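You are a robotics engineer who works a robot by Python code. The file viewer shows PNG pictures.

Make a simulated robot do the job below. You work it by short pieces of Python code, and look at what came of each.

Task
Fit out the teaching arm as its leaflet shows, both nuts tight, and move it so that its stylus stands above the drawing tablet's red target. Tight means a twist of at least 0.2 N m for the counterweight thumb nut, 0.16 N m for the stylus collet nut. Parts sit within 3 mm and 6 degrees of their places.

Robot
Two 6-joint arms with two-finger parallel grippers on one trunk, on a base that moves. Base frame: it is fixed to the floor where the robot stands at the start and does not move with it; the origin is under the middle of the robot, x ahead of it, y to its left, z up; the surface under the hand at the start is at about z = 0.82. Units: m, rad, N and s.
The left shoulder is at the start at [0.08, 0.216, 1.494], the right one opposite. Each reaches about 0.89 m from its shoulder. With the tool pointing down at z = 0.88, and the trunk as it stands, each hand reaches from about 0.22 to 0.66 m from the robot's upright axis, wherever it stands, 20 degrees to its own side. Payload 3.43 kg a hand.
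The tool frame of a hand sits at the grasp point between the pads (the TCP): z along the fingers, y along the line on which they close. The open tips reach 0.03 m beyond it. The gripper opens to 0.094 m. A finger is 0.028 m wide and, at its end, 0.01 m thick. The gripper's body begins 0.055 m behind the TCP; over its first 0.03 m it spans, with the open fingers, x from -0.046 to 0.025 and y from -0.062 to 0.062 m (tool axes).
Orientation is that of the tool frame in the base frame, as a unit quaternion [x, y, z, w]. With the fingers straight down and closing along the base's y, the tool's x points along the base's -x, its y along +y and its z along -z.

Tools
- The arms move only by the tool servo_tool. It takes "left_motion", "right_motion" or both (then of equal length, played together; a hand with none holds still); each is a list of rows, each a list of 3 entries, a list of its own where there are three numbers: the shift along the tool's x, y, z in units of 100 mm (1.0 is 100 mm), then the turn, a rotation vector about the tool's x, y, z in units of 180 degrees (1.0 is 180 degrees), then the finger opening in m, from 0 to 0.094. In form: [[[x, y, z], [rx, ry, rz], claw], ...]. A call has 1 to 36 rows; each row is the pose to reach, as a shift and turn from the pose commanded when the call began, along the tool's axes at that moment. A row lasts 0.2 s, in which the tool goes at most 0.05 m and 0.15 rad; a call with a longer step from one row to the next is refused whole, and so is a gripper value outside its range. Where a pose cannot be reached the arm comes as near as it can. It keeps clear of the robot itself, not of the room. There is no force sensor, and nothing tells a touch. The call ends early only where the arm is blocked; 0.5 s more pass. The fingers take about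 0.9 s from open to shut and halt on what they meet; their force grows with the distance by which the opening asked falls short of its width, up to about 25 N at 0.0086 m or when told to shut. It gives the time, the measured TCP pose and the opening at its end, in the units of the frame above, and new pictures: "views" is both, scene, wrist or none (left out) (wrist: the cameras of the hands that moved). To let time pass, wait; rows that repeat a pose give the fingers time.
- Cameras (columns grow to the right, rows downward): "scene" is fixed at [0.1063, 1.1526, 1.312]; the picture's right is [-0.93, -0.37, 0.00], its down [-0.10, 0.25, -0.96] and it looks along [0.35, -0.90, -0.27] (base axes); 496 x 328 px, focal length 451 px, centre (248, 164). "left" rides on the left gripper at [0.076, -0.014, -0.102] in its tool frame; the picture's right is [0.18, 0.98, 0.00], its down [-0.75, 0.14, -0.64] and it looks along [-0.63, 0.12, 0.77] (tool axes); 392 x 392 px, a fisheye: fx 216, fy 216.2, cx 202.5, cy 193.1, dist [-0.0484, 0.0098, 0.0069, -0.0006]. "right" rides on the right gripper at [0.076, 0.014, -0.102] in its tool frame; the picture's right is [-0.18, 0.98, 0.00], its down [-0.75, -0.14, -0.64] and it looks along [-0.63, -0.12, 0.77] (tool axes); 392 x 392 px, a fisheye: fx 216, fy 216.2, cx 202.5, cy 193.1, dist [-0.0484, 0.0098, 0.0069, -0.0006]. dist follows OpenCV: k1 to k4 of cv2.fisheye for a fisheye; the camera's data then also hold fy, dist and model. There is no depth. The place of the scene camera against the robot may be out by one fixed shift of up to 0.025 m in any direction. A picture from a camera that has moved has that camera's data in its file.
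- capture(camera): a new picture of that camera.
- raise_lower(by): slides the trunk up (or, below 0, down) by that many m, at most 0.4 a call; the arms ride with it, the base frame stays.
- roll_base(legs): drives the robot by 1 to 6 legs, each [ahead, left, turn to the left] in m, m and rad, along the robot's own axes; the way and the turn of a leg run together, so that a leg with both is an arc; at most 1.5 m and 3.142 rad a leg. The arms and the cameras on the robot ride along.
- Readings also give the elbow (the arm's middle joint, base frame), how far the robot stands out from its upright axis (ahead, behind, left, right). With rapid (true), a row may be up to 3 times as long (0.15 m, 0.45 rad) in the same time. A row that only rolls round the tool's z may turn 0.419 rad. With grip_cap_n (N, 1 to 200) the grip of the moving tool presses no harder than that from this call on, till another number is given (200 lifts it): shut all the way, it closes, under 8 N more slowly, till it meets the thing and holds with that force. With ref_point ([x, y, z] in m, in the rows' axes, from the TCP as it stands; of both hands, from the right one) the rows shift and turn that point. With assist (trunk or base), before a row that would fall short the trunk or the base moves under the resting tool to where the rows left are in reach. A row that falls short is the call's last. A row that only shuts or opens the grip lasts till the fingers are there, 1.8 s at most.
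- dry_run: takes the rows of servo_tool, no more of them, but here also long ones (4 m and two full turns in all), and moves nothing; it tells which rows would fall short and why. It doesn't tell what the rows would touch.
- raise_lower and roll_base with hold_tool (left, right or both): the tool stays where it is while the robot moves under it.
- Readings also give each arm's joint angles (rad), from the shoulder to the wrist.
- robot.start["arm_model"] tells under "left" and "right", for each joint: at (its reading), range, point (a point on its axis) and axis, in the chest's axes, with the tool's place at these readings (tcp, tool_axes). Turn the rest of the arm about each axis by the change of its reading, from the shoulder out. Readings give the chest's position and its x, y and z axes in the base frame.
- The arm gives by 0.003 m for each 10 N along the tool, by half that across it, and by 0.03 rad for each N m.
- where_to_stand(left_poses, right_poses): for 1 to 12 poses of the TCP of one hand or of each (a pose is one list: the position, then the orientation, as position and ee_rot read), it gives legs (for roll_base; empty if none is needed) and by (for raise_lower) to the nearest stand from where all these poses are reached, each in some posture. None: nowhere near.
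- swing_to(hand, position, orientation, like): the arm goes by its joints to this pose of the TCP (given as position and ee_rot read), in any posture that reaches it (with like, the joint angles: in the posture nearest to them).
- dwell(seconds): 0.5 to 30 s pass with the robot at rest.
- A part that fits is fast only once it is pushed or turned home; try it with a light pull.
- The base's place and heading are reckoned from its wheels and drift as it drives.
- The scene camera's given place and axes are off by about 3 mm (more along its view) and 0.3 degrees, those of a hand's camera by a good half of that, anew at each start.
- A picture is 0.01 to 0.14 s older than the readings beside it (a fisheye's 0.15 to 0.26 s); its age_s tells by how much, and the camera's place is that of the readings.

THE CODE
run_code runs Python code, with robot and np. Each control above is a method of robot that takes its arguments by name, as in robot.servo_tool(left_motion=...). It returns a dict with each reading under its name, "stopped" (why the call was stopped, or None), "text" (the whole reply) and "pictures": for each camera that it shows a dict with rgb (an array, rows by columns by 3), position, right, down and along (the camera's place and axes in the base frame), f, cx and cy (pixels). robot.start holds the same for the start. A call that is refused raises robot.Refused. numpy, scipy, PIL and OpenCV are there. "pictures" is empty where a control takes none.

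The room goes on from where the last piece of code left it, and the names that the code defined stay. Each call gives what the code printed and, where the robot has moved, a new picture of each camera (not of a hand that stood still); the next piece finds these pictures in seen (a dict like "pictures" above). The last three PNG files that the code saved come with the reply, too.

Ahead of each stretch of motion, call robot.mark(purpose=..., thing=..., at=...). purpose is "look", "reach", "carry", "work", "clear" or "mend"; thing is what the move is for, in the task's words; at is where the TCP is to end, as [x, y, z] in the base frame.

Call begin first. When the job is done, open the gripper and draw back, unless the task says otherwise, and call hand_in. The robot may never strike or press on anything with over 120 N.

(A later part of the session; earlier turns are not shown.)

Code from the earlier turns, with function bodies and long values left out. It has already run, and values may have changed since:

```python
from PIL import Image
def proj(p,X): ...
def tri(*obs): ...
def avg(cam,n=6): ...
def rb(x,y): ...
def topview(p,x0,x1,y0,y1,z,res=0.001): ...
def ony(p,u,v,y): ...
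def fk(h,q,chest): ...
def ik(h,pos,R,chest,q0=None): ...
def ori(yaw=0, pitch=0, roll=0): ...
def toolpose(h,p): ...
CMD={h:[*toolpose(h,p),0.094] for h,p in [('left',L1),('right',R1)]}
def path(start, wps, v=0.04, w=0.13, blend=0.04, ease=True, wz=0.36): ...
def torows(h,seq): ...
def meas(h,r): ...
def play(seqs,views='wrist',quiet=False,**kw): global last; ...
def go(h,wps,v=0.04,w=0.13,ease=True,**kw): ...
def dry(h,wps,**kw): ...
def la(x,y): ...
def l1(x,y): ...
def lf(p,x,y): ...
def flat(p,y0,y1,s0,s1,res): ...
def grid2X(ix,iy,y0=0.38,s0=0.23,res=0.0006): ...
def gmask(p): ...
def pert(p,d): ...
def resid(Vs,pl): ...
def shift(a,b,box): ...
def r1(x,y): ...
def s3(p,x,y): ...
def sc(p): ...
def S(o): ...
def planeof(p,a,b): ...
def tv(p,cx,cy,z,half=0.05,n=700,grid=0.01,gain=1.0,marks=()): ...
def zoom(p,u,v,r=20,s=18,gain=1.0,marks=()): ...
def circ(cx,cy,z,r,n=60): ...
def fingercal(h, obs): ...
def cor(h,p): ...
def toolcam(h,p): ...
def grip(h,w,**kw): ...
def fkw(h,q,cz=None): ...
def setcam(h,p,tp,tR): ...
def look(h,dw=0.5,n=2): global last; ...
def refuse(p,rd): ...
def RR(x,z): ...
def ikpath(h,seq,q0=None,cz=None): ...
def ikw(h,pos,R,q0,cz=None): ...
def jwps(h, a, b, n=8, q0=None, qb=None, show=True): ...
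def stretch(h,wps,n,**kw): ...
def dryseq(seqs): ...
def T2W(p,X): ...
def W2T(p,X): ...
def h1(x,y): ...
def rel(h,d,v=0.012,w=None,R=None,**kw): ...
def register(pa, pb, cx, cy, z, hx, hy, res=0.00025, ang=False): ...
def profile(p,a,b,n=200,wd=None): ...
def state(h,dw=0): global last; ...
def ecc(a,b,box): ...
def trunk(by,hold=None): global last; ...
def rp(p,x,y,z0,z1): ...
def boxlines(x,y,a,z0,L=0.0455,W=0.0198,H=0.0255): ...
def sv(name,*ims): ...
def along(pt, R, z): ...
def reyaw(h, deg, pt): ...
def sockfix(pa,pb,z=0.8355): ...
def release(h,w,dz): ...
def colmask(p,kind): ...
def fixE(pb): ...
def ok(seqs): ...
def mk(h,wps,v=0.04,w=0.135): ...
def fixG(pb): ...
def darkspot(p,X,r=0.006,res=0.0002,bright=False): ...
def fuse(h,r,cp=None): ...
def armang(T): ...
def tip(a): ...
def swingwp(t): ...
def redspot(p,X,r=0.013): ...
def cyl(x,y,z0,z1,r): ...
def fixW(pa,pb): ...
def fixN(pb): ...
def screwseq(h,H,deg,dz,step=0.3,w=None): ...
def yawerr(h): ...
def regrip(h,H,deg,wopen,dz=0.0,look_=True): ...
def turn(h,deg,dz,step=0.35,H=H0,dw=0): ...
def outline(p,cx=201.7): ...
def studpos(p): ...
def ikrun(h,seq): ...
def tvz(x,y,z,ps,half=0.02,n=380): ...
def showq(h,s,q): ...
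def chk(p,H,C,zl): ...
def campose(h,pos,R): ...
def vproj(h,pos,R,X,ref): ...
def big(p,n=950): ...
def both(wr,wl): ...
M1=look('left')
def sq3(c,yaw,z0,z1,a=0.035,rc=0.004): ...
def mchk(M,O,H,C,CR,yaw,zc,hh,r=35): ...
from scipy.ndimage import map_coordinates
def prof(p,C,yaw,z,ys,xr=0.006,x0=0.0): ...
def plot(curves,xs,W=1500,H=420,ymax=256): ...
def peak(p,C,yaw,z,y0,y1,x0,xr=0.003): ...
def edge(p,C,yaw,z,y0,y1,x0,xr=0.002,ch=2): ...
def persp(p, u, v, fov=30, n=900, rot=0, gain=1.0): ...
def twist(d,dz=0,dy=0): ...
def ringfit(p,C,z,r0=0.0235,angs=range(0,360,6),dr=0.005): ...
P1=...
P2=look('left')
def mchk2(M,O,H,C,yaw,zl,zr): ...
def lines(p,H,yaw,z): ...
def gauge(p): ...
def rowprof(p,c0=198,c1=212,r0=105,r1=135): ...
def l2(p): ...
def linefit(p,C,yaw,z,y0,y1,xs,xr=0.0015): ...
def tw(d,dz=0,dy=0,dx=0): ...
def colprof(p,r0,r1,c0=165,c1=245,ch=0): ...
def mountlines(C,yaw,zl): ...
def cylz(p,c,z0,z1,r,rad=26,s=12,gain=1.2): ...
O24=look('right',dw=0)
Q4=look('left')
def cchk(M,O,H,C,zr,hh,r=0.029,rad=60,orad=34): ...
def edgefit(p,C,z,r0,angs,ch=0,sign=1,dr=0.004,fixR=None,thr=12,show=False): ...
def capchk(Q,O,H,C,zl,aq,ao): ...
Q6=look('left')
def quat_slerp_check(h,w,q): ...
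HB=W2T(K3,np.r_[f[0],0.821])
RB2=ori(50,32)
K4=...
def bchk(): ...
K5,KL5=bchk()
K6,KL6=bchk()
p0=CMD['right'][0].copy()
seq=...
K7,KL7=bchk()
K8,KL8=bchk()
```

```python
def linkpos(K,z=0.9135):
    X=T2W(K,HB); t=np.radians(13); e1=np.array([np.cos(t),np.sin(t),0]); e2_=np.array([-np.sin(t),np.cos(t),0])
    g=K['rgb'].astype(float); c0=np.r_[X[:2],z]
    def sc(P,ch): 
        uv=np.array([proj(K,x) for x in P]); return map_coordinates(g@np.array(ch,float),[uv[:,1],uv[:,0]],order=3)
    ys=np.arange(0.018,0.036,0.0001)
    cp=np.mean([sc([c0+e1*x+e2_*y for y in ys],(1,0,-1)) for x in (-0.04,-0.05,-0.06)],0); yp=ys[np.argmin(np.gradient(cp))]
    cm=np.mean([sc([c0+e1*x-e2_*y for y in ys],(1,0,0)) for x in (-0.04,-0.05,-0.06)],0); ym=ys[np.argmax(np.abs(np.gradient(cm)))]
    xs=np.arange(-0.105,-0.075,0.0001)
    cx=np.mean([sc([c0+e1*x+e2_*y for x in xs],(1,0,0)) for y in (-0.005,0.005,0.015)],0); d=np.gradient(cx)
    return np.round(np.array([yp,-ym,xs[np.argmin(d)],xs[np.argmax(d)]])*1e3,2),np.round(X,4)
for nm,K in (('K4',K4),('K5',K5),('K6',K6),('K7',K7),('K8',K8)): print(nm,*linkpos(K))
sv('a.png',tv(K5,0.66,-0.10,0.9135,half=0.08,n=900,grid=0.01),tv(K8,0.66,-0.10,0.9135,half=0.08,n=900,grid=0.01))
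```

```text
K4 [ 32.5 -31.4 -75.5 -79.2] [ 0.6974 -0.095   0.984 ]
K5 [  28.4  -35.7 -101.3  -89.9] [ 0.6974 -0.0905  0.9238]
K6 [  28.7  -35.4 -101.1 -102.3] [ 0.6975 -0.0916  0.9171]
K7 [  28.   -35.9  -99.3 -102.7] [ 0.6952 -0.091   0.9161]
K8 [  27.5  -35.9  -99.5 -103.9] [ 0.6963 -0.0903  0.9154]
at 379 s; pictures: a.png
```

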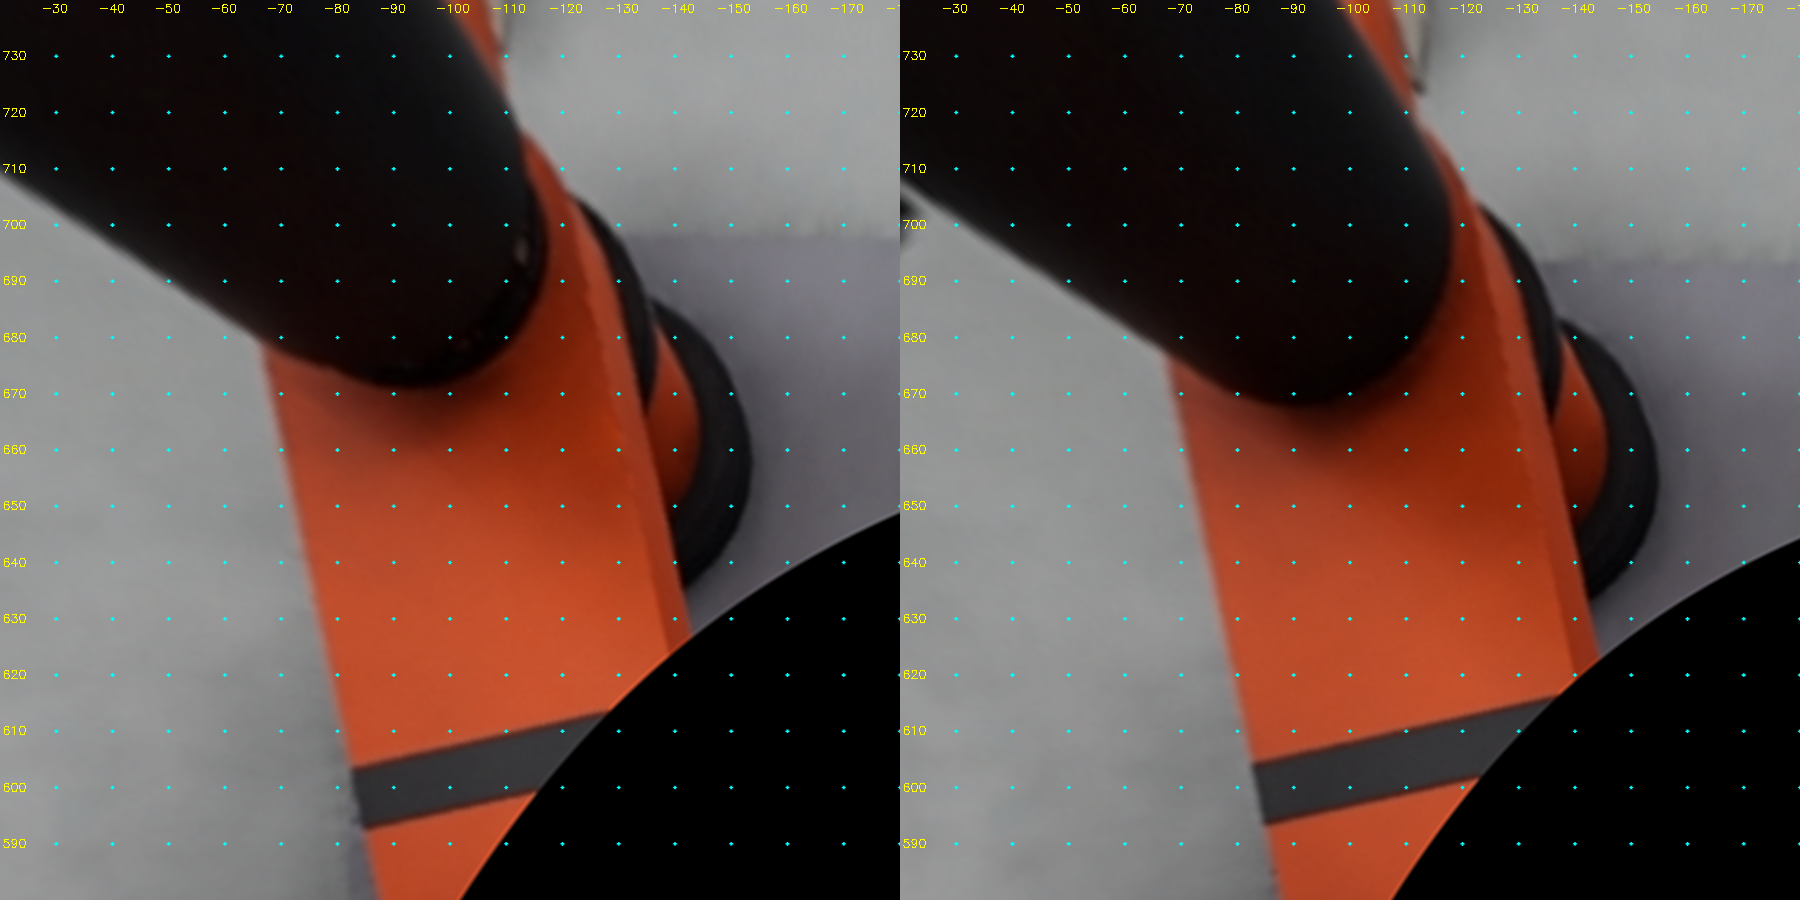

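```python
p0=CMD['right'][0].copy()
e1=np.array([0.974,0.225,0]); e2=np.array([-0.225,0.974,0])
dirv=e1*0.55-e2*0.83
seq=[(p0+[0,0,0.005],RB2,0.0)]+[(p0+[0,0,z]+dirv*d,RB2,0.0) for d,z in ((0.0006,0.0085),(0.0013,0.0085),(0.002,0.008),(0.0027,0.0075))]
play({'right':seq},views=None)
K9,KL9=bchk(); print(*linkpos(K9))
```

```text
right t 380.5 cmd [ 0.6906 -0.0974  0.9794] err cam mm [ 0.6  1.8 -3.4] err read [ 0.6  1.8 -3.4] rot deg [0.22 0.2  0.07] w 0.0578 q [-0.386, 0.079, 0.0, 1.691, 0.271, -1.278, -0.506] chest z 1.4842
right look tcp [ 0.6907 -0.0962  0.977 ] err [ 0.1  1.2 -2.4] spread [[0.5, 0.6, -1.0], [0.3, -1.1, -0.2], [-0.9, 0.5, 1.3]] rot [0.21 0.17 0.23] w 0.0578 t 381.0
left look tcp [0.6075 0.0433 1.0448] err [-2.5  3.3 -0.2] spread [[-0.5, -1.0, 1.5], [0.1, -0.9, -1.3], [0.4, 1.9, -0.2]] rot [-0.22 -0.19  0.54] w 0.0897 t 381.0
held [ 0.696  -0.0918  0.9126]
K ring (array([ 0.6943, -0.0955]), 0.0258, 21, 0.32)
L ring (array([ 0.6994, -0.0909]), 0.0258, 3, 0.21)
cap sides in left view [27.5 29.2] offset along 33deg -0.85
[  28.8  -35.5 -100.6 -104.5] [ 0.696  -0.0918  0.9126]
at 381 s; pictures: scene, a.png
```

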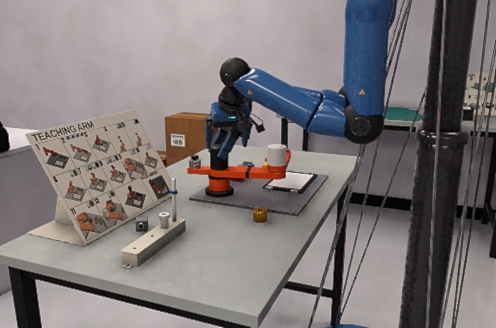

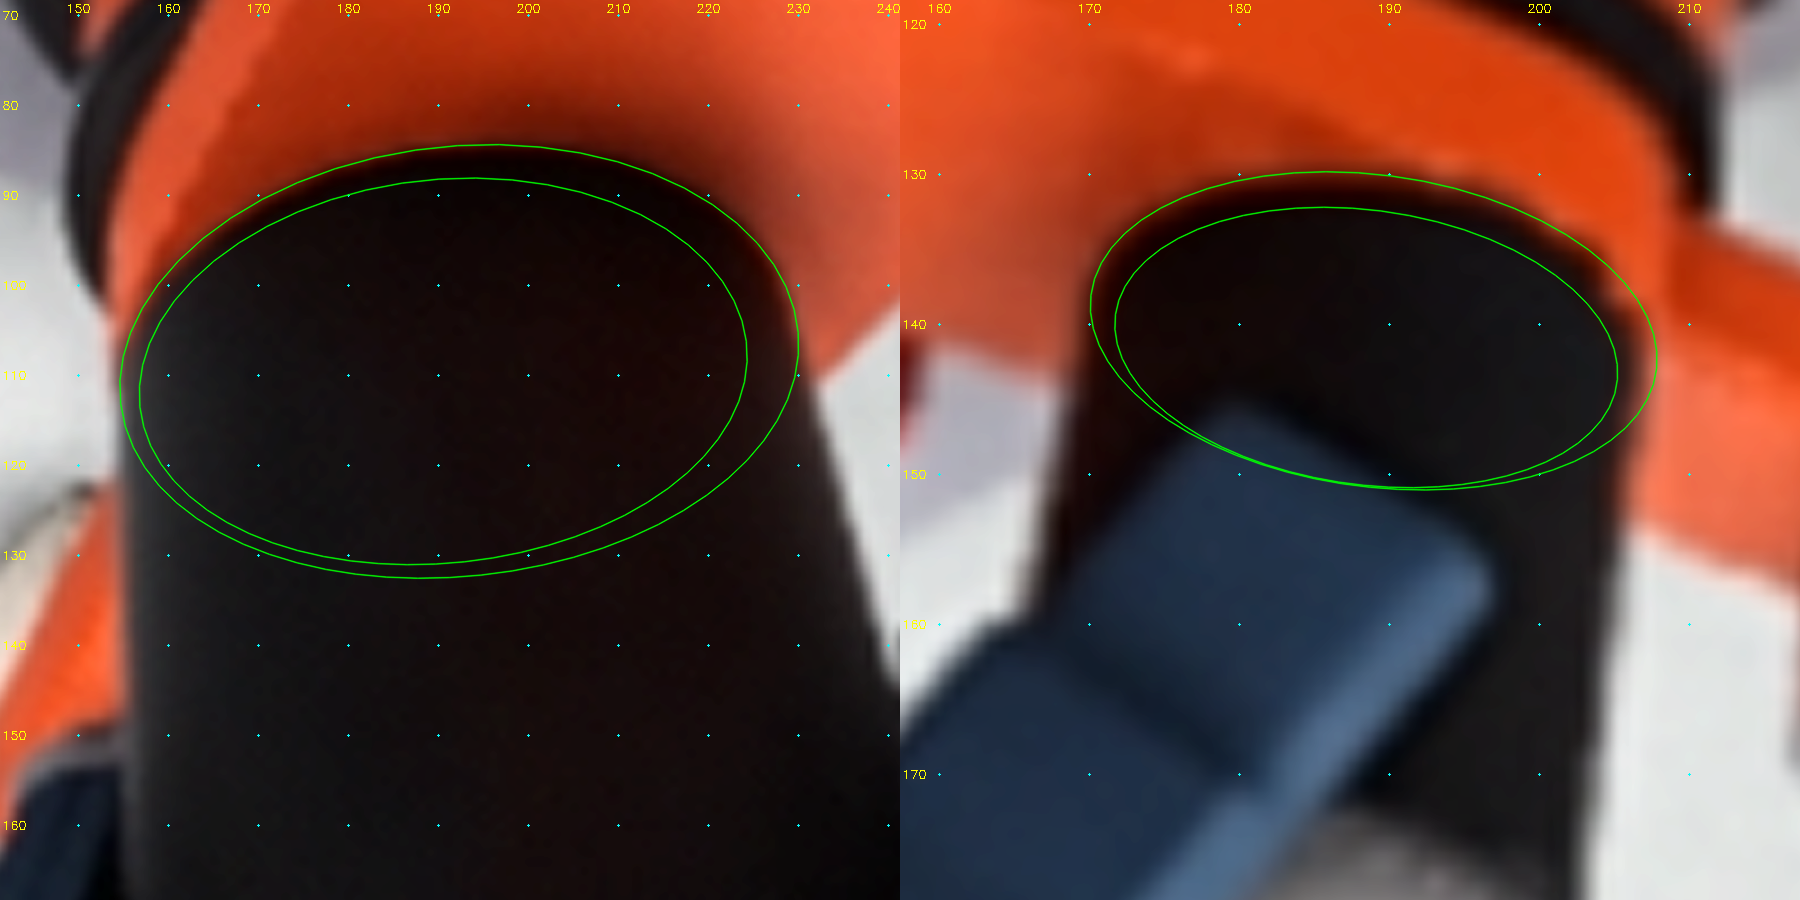

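```python
rel('right',[-0.0002,0.0004,-0.009],v=0.003)
K10,KL10=bchk(); print(*linkpos(K10))
```

```text
right look tcp [ 0.6928 -0.0967  0.978 ] err [2.4 0.3 7.6] spread [[0.4, 1.3, 0.0], [0.6, -1.3, -1.1], [-1.0, 0.0, 1.0]] rot [ 0.7  -0.22  0.17] w 0.0569 t 382.7
left look tcp [0.6067 0.0436 1.045 ] err [-3.3  3.6  0. ] spread [[-0.3, 0.5, 0.6], [1.2, -1.2, 0.2], [-0.9, 0.7, -0.7]] rot [-0.19 -0.26  0.56] w 0.0897 t 382.7
held [ 0.6986 -0.0918  0.9136]
K ring (array([ 0.6943, -0.0947]), 0.0258, 33, 0.43)
L ring (array([ 0.6911, -0.086 ]), 0.0258, 4, 0.24)
cap sides in left view [26.9 30.8] offset along 33deg -1.95
[  30.   -35.1 -102.3 -104.4] [ 0.6986 -0.0918  0.9136]
at 383 s; pictures: scene, a.png
```

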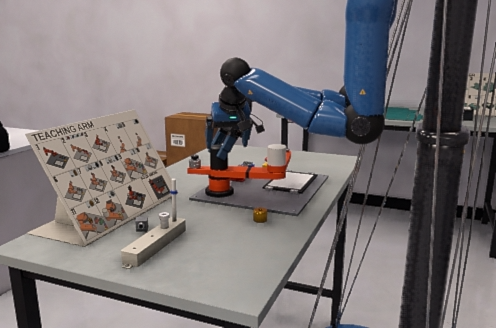

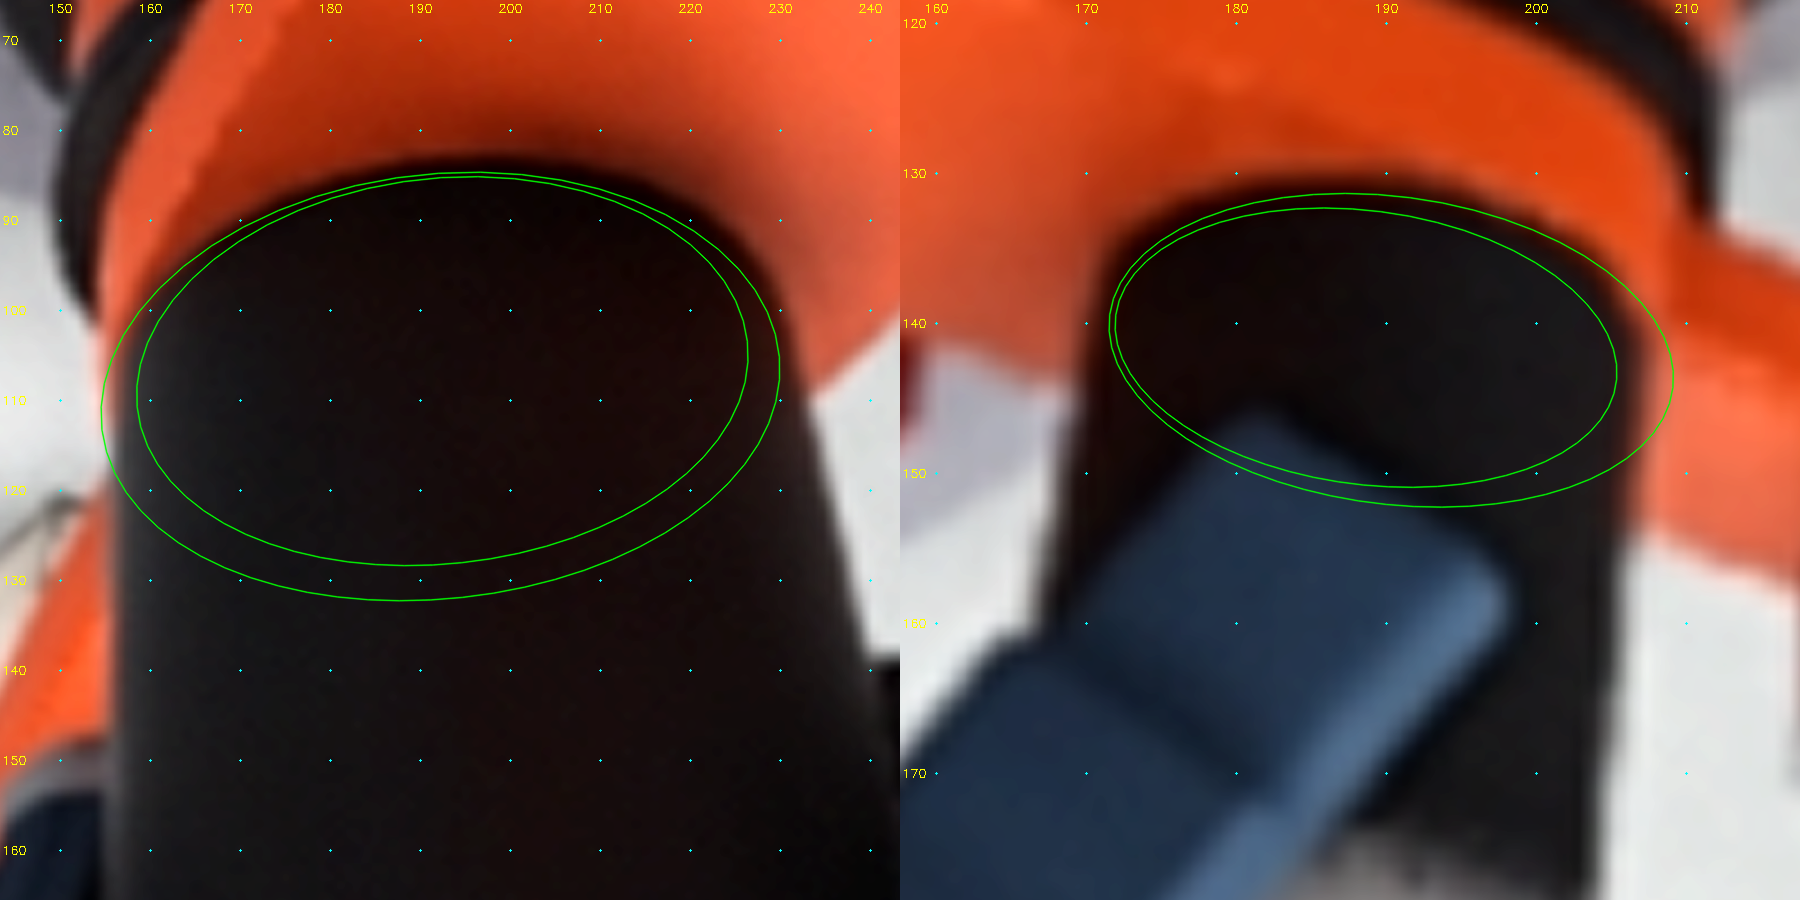

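```python
CO=np.array([0.6862,0.2525]); ST=np.array([0.6853,0.205])
print(tri((M1,191.5,179.3),(P1,193.8,178.3),(P2,188.6,216.3)))
sv('a.png',zoom(M1,192,170,r=24,s=13,gain=1.3),zoom(P1,194,165,r=28,s=11,gain=1.3),zoom(P2,189,203,r=28,s=11,gain=1.3))
s=avg('scene',6); im=s['rgb'] if isinstance(s,dict) else s
u,v=proj(Q4,np.array([0.686,0.23,0.9]))
u1,v1=proj(K4,np.array([0.686,0.23,0.9]))
sv('b.png',np.array(Image.fromarray(np.clip(im[170:245,150:195],0,255).astype(np.uint8)).resize((540,900),Image.LANCZOS)),zoom(Q4,u,v,r=30,s=11,gain=1.2),zoom(K4,u1,v1,r=30,s=11,gain=1.2))
u,v=proj(Q6,np.array([0.5435,-0.2945,0.94])); u1,v1=proj(O24,np.array([0.5435,-0.2945,0.94]))
sv('c.png',zoom(Q6,u+8,v,r=30,s=14,gain=1.3),zoom(O24,u1,v1,r=30,s=14,gain=1.3))
```

```text
(array([0.6862, 0.2525, 0.8869]), [0.0006, 0.0001, 0.0004])
at 383 s; pictures: a.png, b.png, c.png
```

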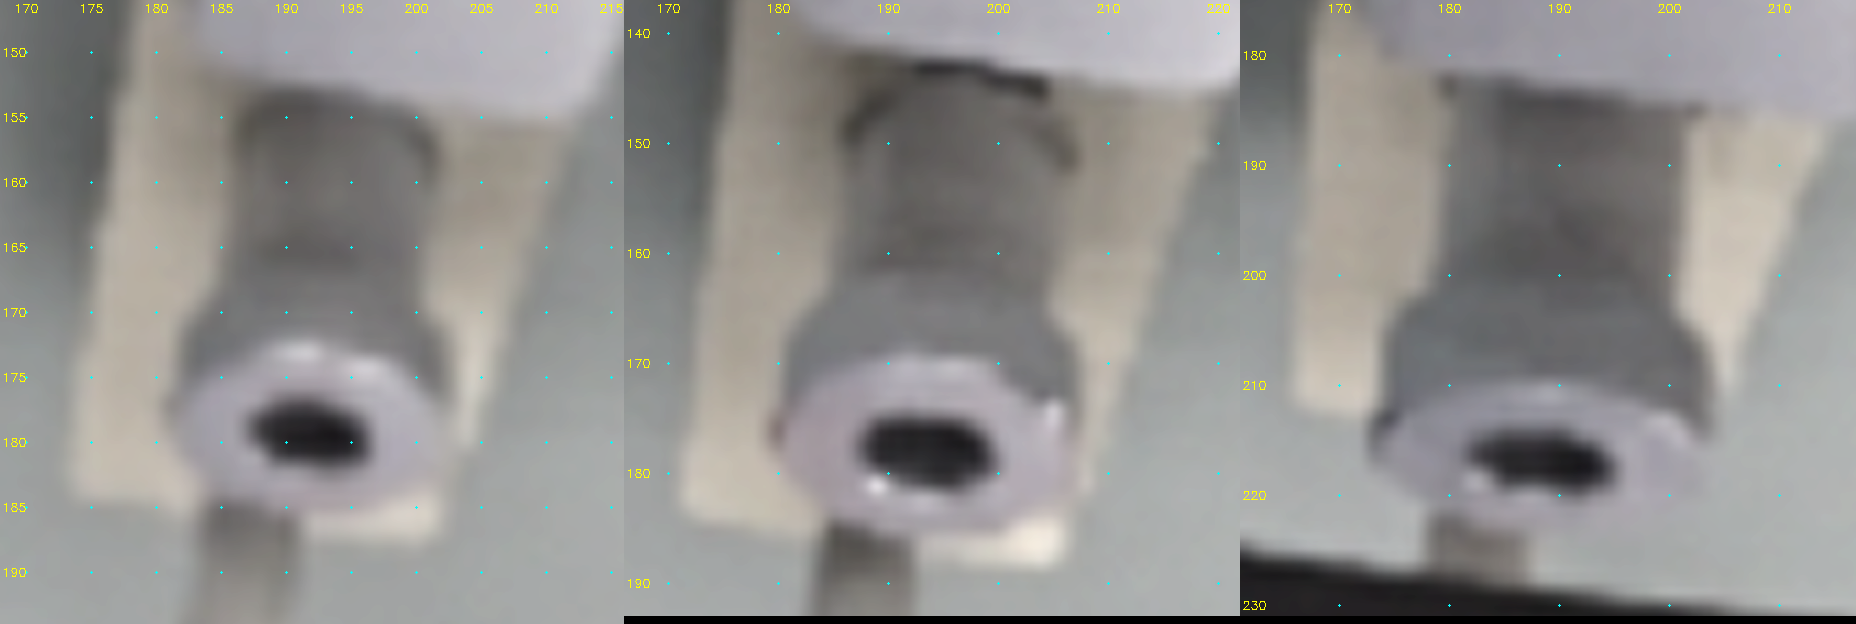

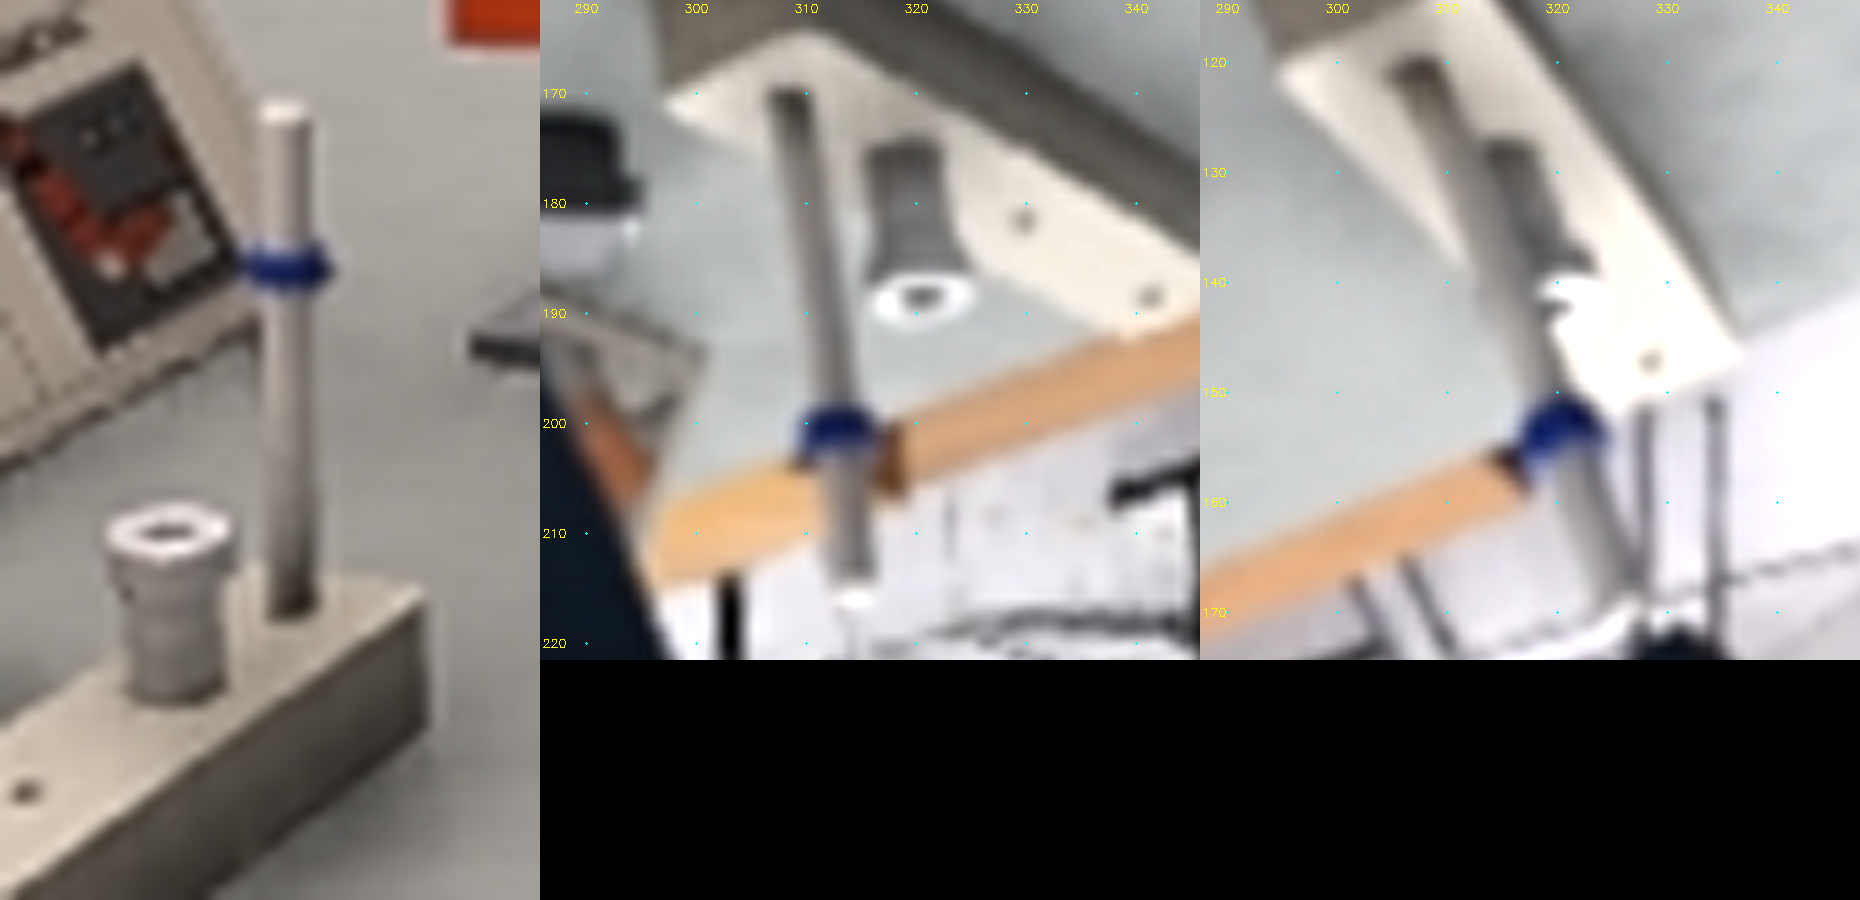

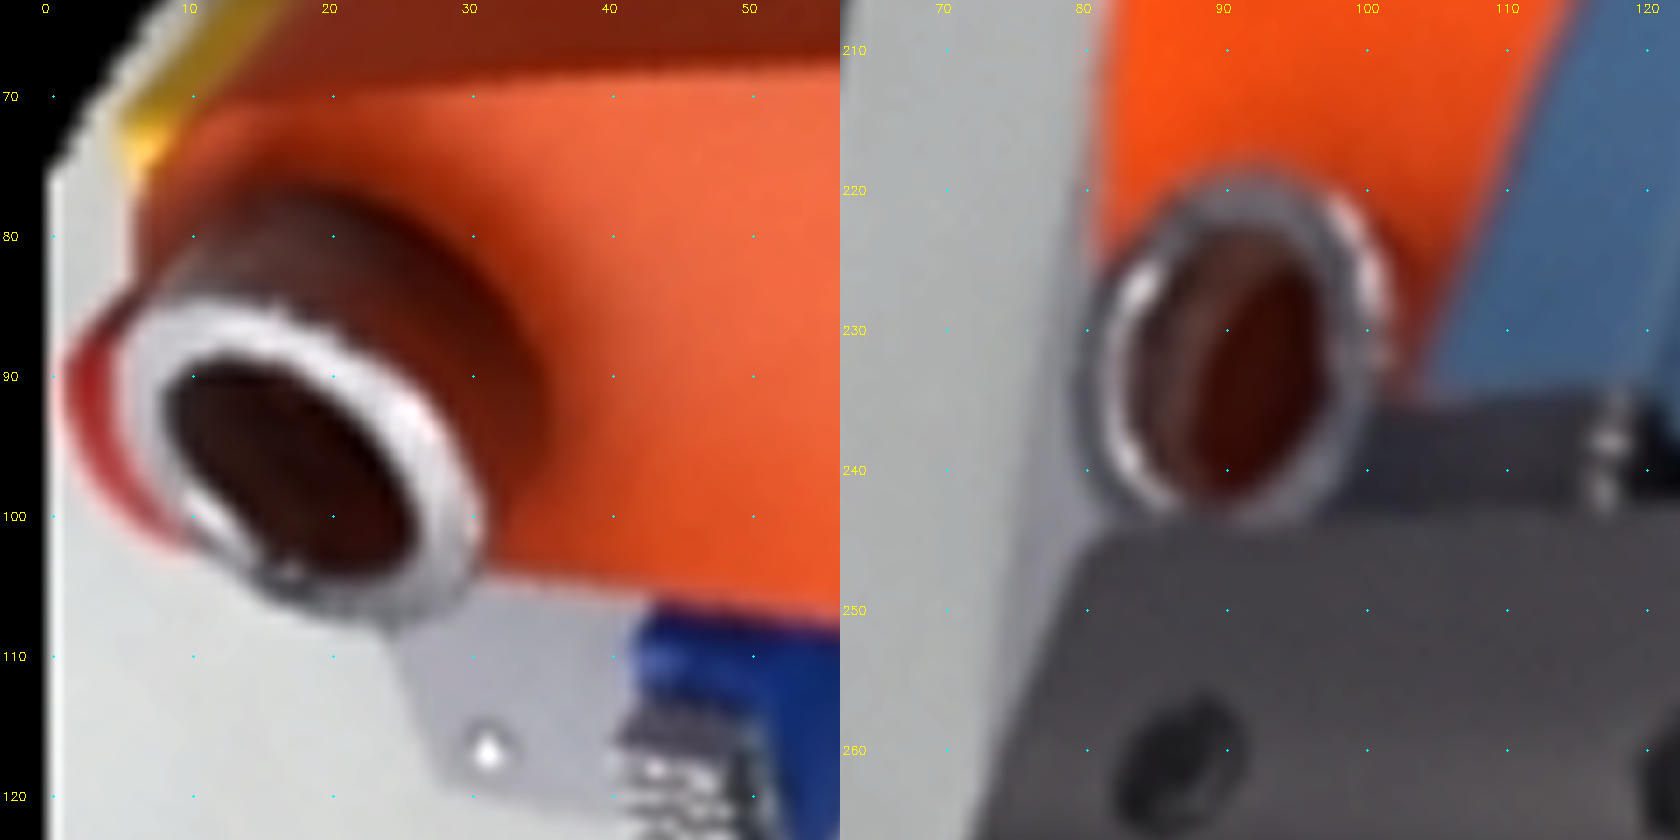

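```python
robot.mark(purpose='clear',thing='black cap',at=[0.69,-0.10,1.03])
rel('right',[0,0,0.008],v=0.008)
grip('right',0.076)
TIP=np.array([0.5435,-0.2945])
RC=ori(-90,9); RO2=ori(-62,-55); PO2=np.array([0.63,-0.435,0.985])
pr=CMD['right'][0].copy()
wr=[(pr+[-0.002,-0.003,0.045],RB2,0.08,0.02),(np.array([0.69,-0.22,1.025]),ori(0,10),0.07),(np.array([0.66,-0.36,1.0]),ori(-45,-30),0.06),(PO2,RO2,0.06)]
wl=[(np.array([0.625,0.17,1.015]),ori(-75,20),0.06),(np.array([0.66,0.255,0.975]),ori(-88,11),0.05),(np.array([0.6862,0.258,0.945]),RC,0.046,0.025)]
sq=both(wr,wl)
showq('right',sq['right'],np.array([-0.386,0.079,0,1.691,0.271,-1.278,-0.506]))
showq('left',sq['left'],np.array([0.075,-0.164,0,2.176,0.449,-1.702,-0.892]))
print(ok(sq))
```

```text
right width 0.0758 t 384.7
1 [ 0.69  -0.097  0.986] [-0.39  0.07  0.    1.72  0.26 -1.3  -0.49] 0.0 [ 0.138 -0.192 -0.359]
2 [ 0.689 -0.099  1.003] [-0.39  0.08  0.    1.77  0.26 -1.35 -0.48] 0.0 [ 0.139 -0.191 -0.358]
3 [ 0.689 -0.103  1.019] [-0.38  0.08  0.    1.82  0.24 -1.41 -0.44] 0.0 [ 0.141 -0.191 -0.358]
4 [ 0.689 -0.117  1.024] [-0.38  0.08  0.    1.85  0.2  -1.46 -0.35] 0.0 [ 0.142 -0.191 -0.358]
5 [ 0.689 -0.133  1.024] [-0.36  0.08  0.    1.86  0.15 -1.51 -0.24] 0.0 [ 0.143 -0.192 -0.358]
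6 [ 0.689 -0.15   1.024] [-0.35  0.09  0.    1.87  0.1  -1.57 -0.14] 0.0 [ 0.146 -0.191 -0.357]
7 [ 0.689 -0.166  1.024] [-0.34  0.1   0.    1.87  0.06 -1.63 -0.04] 0.0 [ 0.15  -0.191 -0.356]
8 [ 0.69  -0.183  1.025] [-0.32  0.12  0.    1.86  0.02 -1.69  0.05] 0.0 [ 0.156 -0.191 -0.355]
9 [ 0.69  -0.199  1.025] [-0.3   0.14  0.    1.85 -0.01 -1.74  0.14] 0.0 [ 0.162 -0.19  -0.354]
10 [ 0.69  -0.216  1.025] [-0.27  0.16  0.    1.83 -0.03 -1.8   0.22] 0.0 [ 0.17  -0.191 -0.352]
11 [ 0.687 -0.233  1.023] [-0.22  0.18  0.    1.8  -0.01 -1.87  0.29] 0.0 [ 0.177 -0.193 -0.35 ]
12 [ 0.683 -0.251  1.02 ] [-0.16  0.2   0.    1.77  0.04 -1.93  0.34] 0.0 [ 0.185 -0.198 -0.348]
13 [ 0.68  -0.268  1.016] [-0.1   0.22  0.    1.73  0.09 -1.98  0.4 ] 0.0 [ 0.193 -0.204 -0.346]
14 [ 0.676 -0.286  1.013] [-0.04  0.23  0.    1.69  0.14 -2.01  0.45] 0.005 [ 0.198 -0.211 -0.344]
15 [ 0.672 -0.303  1.01 ] [ 0.03  0.24  0.    1.64  0.19 -2.01  0.5 ] 0.015 [ 0.2   -0.219 -0.344]
16 [ 0.668 -0.321  1.007] [ 0.09  0.25  0.    1.59  0.24 -2.01  0.56] 0.025 [ 0.204 -0.227 -0.342]
17 [ 0.665 -0.339  1.004] [ 0.15  0.27  0.    1.52  0.28 -2.01  0.61] 0.033 [ 0.21  -0.236 -0.34 ]
18 [ 0.66  -0.356  1.001] [ 0.22  0.29  0.    1.43  0.34 -2.01  0.66] 0.041 [ 0.217 -0.246 -0.336]
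19 [ 0.654 -0.375  0.997] [ 0.29  0.33  0.    1.32  0.4  -2.01  0.69] 0.047 [ 0.226 -0.259 -0.331]
20 [ 0.647 -0.393  0.993] [ 0.36  0.4   0.    1.15  0.47 -2.01  0.68] 0.052 [ 0.242 -0.278 -0.32 ]
21 [ 0.639 -0.412  0.99 ] [ 0.43  0.75  0.    0.42  0.44 -2.01  0.53] 0.048 [ 0.328 -0.33  -0.241]
22 [ 0.633 -0.428  0.986] [ 0.5   0.8   0.    0.28  0.47 -2.01  0.51] 0.037 [ 0.33  -0.351 -0.227]
23 [ 0.63  -0.435  0.985] [ 0.52  0.81  0.    0.25  0.48 -2.01  0.51] 0.033 [ 0.329 -0.359 -0.224]
1 [0.61  0.044 1.044] [ 0.08 -0.15  0.    2.16  0.45 -1.72 -0.91] 0.0 [ 0.061  0.214 -0.364]
2 [0.612 0.054 1.042] [ 0.11 -0.14  0.    2.15  0.45 -1.74 -0.96] 0.0 [ 0.066  0.214 -0.364]
3 [0.613 0.066 1.039] [ 0.14 -0.12  0.    2.13  0.46 -1.77 -1.02] 0.0 [ 0.072  0.215 -0.364]
4 [0.614 0.077 1.036] [ 0.18 -0.11  0.    2.11  0.46 -1.8  -1.08] 0.0 [ 0.078  0.215 -0.364]
5 [0.616 0.088 1.034] [ 0.2  -0.09  0.    2.09  0.45 -1.83 -1.14] 0.0 [ 0.085  0.217 -0.364]
6 [0.617 0.1   1.031] [ 0.23 -0.07  0.    2.06  0.45 -1.85 -1.19] 0.0 [ 0.091  0.218 -0.364]
7 [0.618 0.111 1.029] [ 0.26 -0.05  0.    2.04  0.44 -1.88 -1.25] 0.0 [ 0.097  0.22  -0.364]
8 [0.62  0.123 1.026] [ 0.28 -0.03  0.    2.02  0.43 -1.9  -1.3 ] 0.0 [ 0.104  0.223 -0.363]
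9 [0.621 0.134 1.023] [ 0.31 -0.01  0.    1.99  0.42 -1.92 -1.36] 0.0 [ 0.11   0.225 -0.363]
10 [0.622 0.146 1.021] [ 0.33  0.    0.    1.96  0.41 -1.94 -1.42] 0.0 [ 0.116  0.228 -0.362]
11 [0.624 0.157 1.018] [ 0.35  0.02  0.    1.94  0.4  -1.95 -1.47] 0.0 [ 0.123  0.231 -0.361]
12 [0.625 0.168 1.015] [ 0.37  0.04  0.    1.91  0.38 -1.96 -1.53] 0.0 [ 0.129  0.235 -0.36 ]
13 [0.629 0.179 1.011] [ 0.38  0.06  0.    1.88  0.36 -1.96 -1.58] 0.0 [ 0.135  0.238 -0.359]
14 [0.633 0.189 1.006] [ 0.4   0.08  0.    1.84  0.34 -1.96 -1.63] 0.0 [ 0.142  0.241 -0.358]
15 [0.637 0.199 1.001] [ 0.4   0.1   0.    1.8   0.31 -1.95 -1.68] 0.0 [ 0.148  0.245 -0.356]
16 [0.641 0.209 0.997] [ 0.41  0.12  0.    1.77  0.29 -1.94 -1.72] 0.0 [ 0.154  0.249 -0.355]
17 [0.645 0.219 0.992] [ 0.42  0.14  0.    1.73  0.27 -1.93 -1.77] 0.0 [ 0.161  0.252 -0.353]
18 [0.649 0.229 0.987] [ 0.43  0.16  0.    1.69  0.24 -1.92 -1.82] 0.0 [ 0.167  0.256 -0.351]
19 [0.653 0.239 0.983] [ 0.44  0.18  0.    1.65  0.22 -1.91 -1.86] 0.0 [ 0.173  0.26  -0.349]
20 [0.658 0.249 0.978] [ 0.45  0.21  0.    1.61  0.2  -1.89 -1.91] 0.0 [ 0.179  0.263 -0.347]
21 [0.667 0.255 0.967] [ 0.44  0.23  0.    1.54  0.18 -1.85 -1.94] 0.0 [ 0.188  0.267 -0.344]
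22 [0.681 0.257 0.951] [ 0.43  0.26  0.    1.45  0.15 -1.78 -1.96] 0.0 [ 0.199  0.27  -0.34 ]
23 [0.686 0.258 0.945] [ 0.42  0.28  0.    1.41  0.15 -1.75 -1.96] 0.0 [ 0.204  0.271 -0.338]
23 right hand would fall short: row 14, 15, 16, 17, 18, 19, 20, 21, 22, 23 (row 14: joint 5 at its end (1 is at the shoulder); short by 0.005 m and 0.035 rad; no clear posture reaches the last pose from here; it does with the base 0.0 m ahead and -0.3 to the left; it does with the tool turned by [-0.227, -0.367, -0.297] rad about the base axes; with assist the robot looks for a place from which the rows are in reach)
False
at 385 s; pictures: scene, right
```

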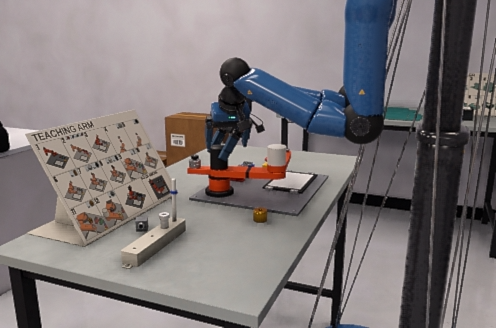

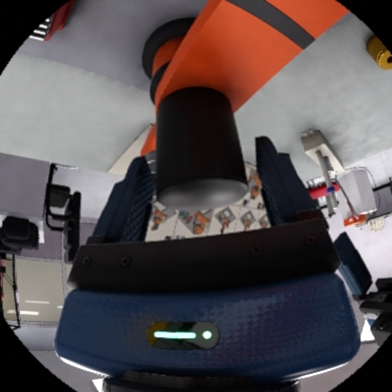

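```python
CH=np.array([0.188,-0.1085,1.4836])
def segd(a,b,c):  # xy distance of c to segment ab
    t=np.clip((c-a)@(b-a)/((b-a)@(b-a)),0,1); return np.linalg.norm(a+t*(b-a)-c)
res=[]
for x in (0.52,0.56,0.60,0.64):
 for y in (-0.41,-0.44,-0.47):
  for z in (0.93,0.96,0.99):
   for yaw in (70,85,100,115):
    for pit in (20,30,40):
        R=ori(yaw,pit); pos=np.array([x,y,z])
        uv=[vproj('right',pos,R,[*TIP,zz],K10) for zz in (0.935,0.975)]
        if not all(150<u<250 and 30<v<222 for u,v in uv): continue
        q,e,el=ikw('right',pos,R,np.array([0.6,0,0,1.6,0.5,-1.7,-2.0]))
        if e>0.001 or q[5]<-1.96 or abs(q[6])>2.85 or el[1]>-0.19: continue
        wrist=pos-0.205*R[:,2]; cam=campose('right',pos,R)
        d=segd((CH+el)[:2],wrist[:2],TIP); dv=np.r_[TIP,0.945]-cam
        res.append((round(np.linalg.norm(dv),3),x,y,z,yaw,pit,round(d,3),round(np.degrees(np.arctan2(dv[1],dv[0]))),np.round(uv).tolist(),np.round(q,2).tolist()))
for r in sorted([r for r in res if r[6]>0.17])[:25]: print(r)
```

```text
(np.float64(0.244), 0.52, -0.41, 0.96, 70, 40, np.float64(0.217), 71, [[229.0, 183.0], [233.0, 218.0]], [0.78, -0.17, 0.0, 1.85, 0.67, -1.93, -1.85])
at 385 s; pictures: none, as the robot has not moved
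```

```python
res=[]
for x in (0.48,0.52,0.56,0.60):
 for y in (-0.40,-0.43,-0.46):
  for z in (0.92,0.95,0.98):
   for yaw in (-90,-105,-120,-135):
    for pit in (-60,-72,-84):
        R=ori(yaw,pit); pos=np.array([x,y,z])
        uv=[vproj('right',pos,R,[*TIP,zz],K10) for zz in (0.935,0.985)]
        if not all(90<u<310 and 35<v<135 for u,v in uv): continue
        q,e,el=ikw('right',pos,R,np.array([0.8,0,0,1.4,0.9,-1.8,1.2]))
        if e>0.001 or q[5]<-1.97 or abs(q[6])>2.85 or el[1]>-0.19: continue
        wrist=pos-0.205*R[:,2]; cam=campose('right',pos,R)
        d=segd((CH+el)[:2],wrist[:2],TIP); dv=np.r_[TIP,0.945]-cam
        res.append((round(float(np.linalg.norm(dv)),3),x,y,z,yaw,pit,round(float(d),3),round(np.degrees(np.arctan2(dv[1],dv[0]))),round(np.degrees(np.arctan2(np.hypot(*dv[:2]),-dv[2]))),np.round(uv).tolist(),np.round(q,2).tolist()))
print(len(res))
for r in sorted([r for r in res if r[6]>0.17])[:30]: print(r)
```

```text
37
(0.193, 0.56, -0.4, 0.92, -120, -72, 0.234, 87, 66, [[119.0, 111.0], [95.0, 66.0]], [0.89, -0.04, 0.0, 1.28, 1.14, -1.8, 1.13])
(0.194, 0.6, -0.4, 0.92, -90, -60, 0.191, 114, 62, [[124.0, 79.0], [99.0, 37.0]], [0.64, 0.24, 0.0, 1.07, 0.84, -1.96, 0.98])
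(0.197, 0.56, -0.4, 0.92, -105, -72, 0.223, 93, 66, [[145.0, 95.0], [126.0, 49.0]], [0.82, 0.1, 0.0, 1.12, 1.05, -1.95, 1.03])
(0.198, 0.56, -0.4, 0.95, -120, -60, 0.226, 91, 52, [[124.0, 120.0], [98.0, 84.0]], [0.84, -0.12, 0.0, 1.59, 1.0, -1.8, 1.32])
(0.199, 0.52, -0.4, 0.92, -120, -72, 0.249, 75, 67, [[157.0, 90.0], [140.0, 43.0]], [1.0, -0.1, 0.0, 1.35, 1.1, -1.89, 1.09])
(0.2, 0.56, -0.4, 0.95, -105, -60, 0.216, 96, 52, [[149.0, 103.0], [128.0, 63.0]], [0.78, 0.0, 0.0, 1.47, 0.95, -1.96, 1.2])
(0.201, 0.52, -0.4, 0.95, -120, -60, 0.242, 77, 53, [[160.0, 96.0], [141.0, 56.0]], [0.94, -0.18, 0.0, 1.66, 0.98, -1.88, 1.26])
(0.204, 0.56, -0.4, 0.92, -120, -84, 0.238, 85, 73, [[126.0, 124.0], [108.0, 77.0]], [0.92, 0.05, 0.0, 1.03, 1.28, -1.87, 1.02])
(0.207, 0.52, -0.4, 0.92, -135, -84, 0.261, 66, 73, [[137.0, 118.0], [120.0, 72.0]], [1.11, -0.16, 0.0, 1.25, 1.32, -1.81, 1.05])
(0.207, 0.56, -0.4, 0.95, -120, -72, 0.234, 87, 58, [[131.0, 134.0], [109.0, 94.0]], [0.89, -0.07, 0.0, 1.42, 1.17, -1.84, 1.23])
(0.211, 0.52, -0.4, 0.92, -120, -84, 0.252, 73, 73, [[164.0, 107.0], [150.0, 60.0]], [1.03, -0.02, 0.0, 1.11, 1.22, -1.96, 1.0])
(0.213, 0.52, -0.4, 0.95, -120, -72, 0.249, 75, 59, [[166.0, 114.0], [151.0, 72.0]], [1.0, -0.13, 0.0, 1.48, 1.13, -1.94, 1.19])
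(0.214, 0.6, -0.4, 0.92, -105, -84, 0.213, 103, 73, [[114.0, 126.0], [96.0, 82.0]], [0.77, 0.32, 0.0, 0.64, 1.18, -1.92, 0.87])
(0.221, 0.56, -0.43, 0.92, -120, -72, 0.242, 88, 69, [[112.0, 100.0], [91.0, 60.0]], [0.95, 0.03, 0.0, 1.2, 1.12, -1.84, 1.1])
(0.222, 0.52, -0.43, 0.92, -135, -72, 0.262, 72, 69, [[115.0, 98.0], [95.0, 58.0]], [1.12, -0.16, 0.0, 1.4, 1.16, -1.78, 1.15])
(0.222, 0.56, -0.43, 0.95, -120, -60, 0.235, 91, 57, [[115.0, 105.0], [91.0, 72.0]], [0.9, -0.05, 0.0, 1.53, 0.99, -1.84, 1.29])
(0.225, 0.52, -0.43, 0.95, -120, -60, 0.249, 79, 57, [[147.0, 83.0], [129.0, 47.0]], [1.0, -0.12, 0.0, 1.59, 0.96, -1.93, 1.23])
(0.226, 0.52, -0.43, 0.92, -120, -72, 0.255, 77, 70, [[146.0, 81.0], [130.0, 40.0]], [1.05, -0.03, 0.0, 1.27, 1.07, -1.94, 1.06])
(0.232, 0.56, -0.43, 0.92, -120, -84, 0.245, 85, 75, [[121.0, 116.0], [105.0, 75.0]], [0.97, 0.12, 0.0, 0.94, 1.24, -1.9, 0.98])
(0.233, 0.56, -0.43, 0.95, -120, -72, 0.242, 88, 62, [[123.0, 122.0], [104.0, 85.0]], [0.95, -0.0, 0.0, 1.34, 1.15, -1.89, 1.2])
(0.234, 0.52, -0.43, 0.92, -135, -84, 0.265, 69, 75, [[124.0, 114.0], [108.0, 73.0]], [1.16, -0.08, 0.0, 1.18, 1.3, -1.85, 1.04])
(0.24, 0.56, -0.43, 0.98, -120, -60, 0.235, 91, 51, [[127.0, 122.0], [106.0, 93.0]], [0.9, -0.07, 0.0, 1.64, 1.01, -1.9, 1.37])
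(0.242, 0.6, -0.43, 0.92, -105, -84, 0.223, 101, 75, [[117.0, 116.0], [101.0, 76.0]], [0.82, 0.47, 0.0, 0.39, 1.1, -1.91, 0.75])
(0.242, 0.6, -0.43, 0.95, -105, -72, 0.219, 104, 63, [[119.0, 119.0], [99.0, 84.0]], [0.8, 0.21, 0.0, 1.07, 1.08, -1.97, 1.1])
(0.251, 0.48, -0.43, 0.92, -135, -84, 0.274, 60, 76, [[153.0, 98.0], [141.0, 59.0]], [1.3, -0.12, 0.0, 1.22, 1.22, -1.97, 1.0])
(0.251, 0.52, -0.46, 0.95, -120, -60, 0.254, 80, 61, [[137.0, 73.0], [119.0, 40.0]], [1.05, -0.05, 0.0, 1.52, 0.94, -1.97, 1.2])
(0.254, 0.52, -0.46, 0.92, -120, -72, 0.259, 78, 72, [[137.0, 75.0], [123.0, 38.0]], [1.09, 0.05, 0.0, 1.18, 1.04, -1.97, 1.03])
(0.258, 0.6, -0.46, 0.92, -105, -72, 0.226, 102, 72, [[109.0, 88.0], [91.0, 53.0]], [0.85, 0.36, 0.0, 0.75, 1.0, -1.92, 0.91])
(0.26, 0.52, -0.46, 0.95, -135, -72, 0.266, 74, 65, [[114.0, 113.0], [96.0, 80.0]], [1.17, -0.12, 0.0, 1.46, 1.16, -1.86, 1.23])
(0.26, 0.56, -0.46, 0.95, -120, -72, 0.248, 88, 65, [[117.0, 111.0], [99.0, 78.0]], [1.0, 0.07, 0.0, 1.26, 1.12, -1.93, 1.17])
at 385 s; pictures: none, as the robot has not moved
```

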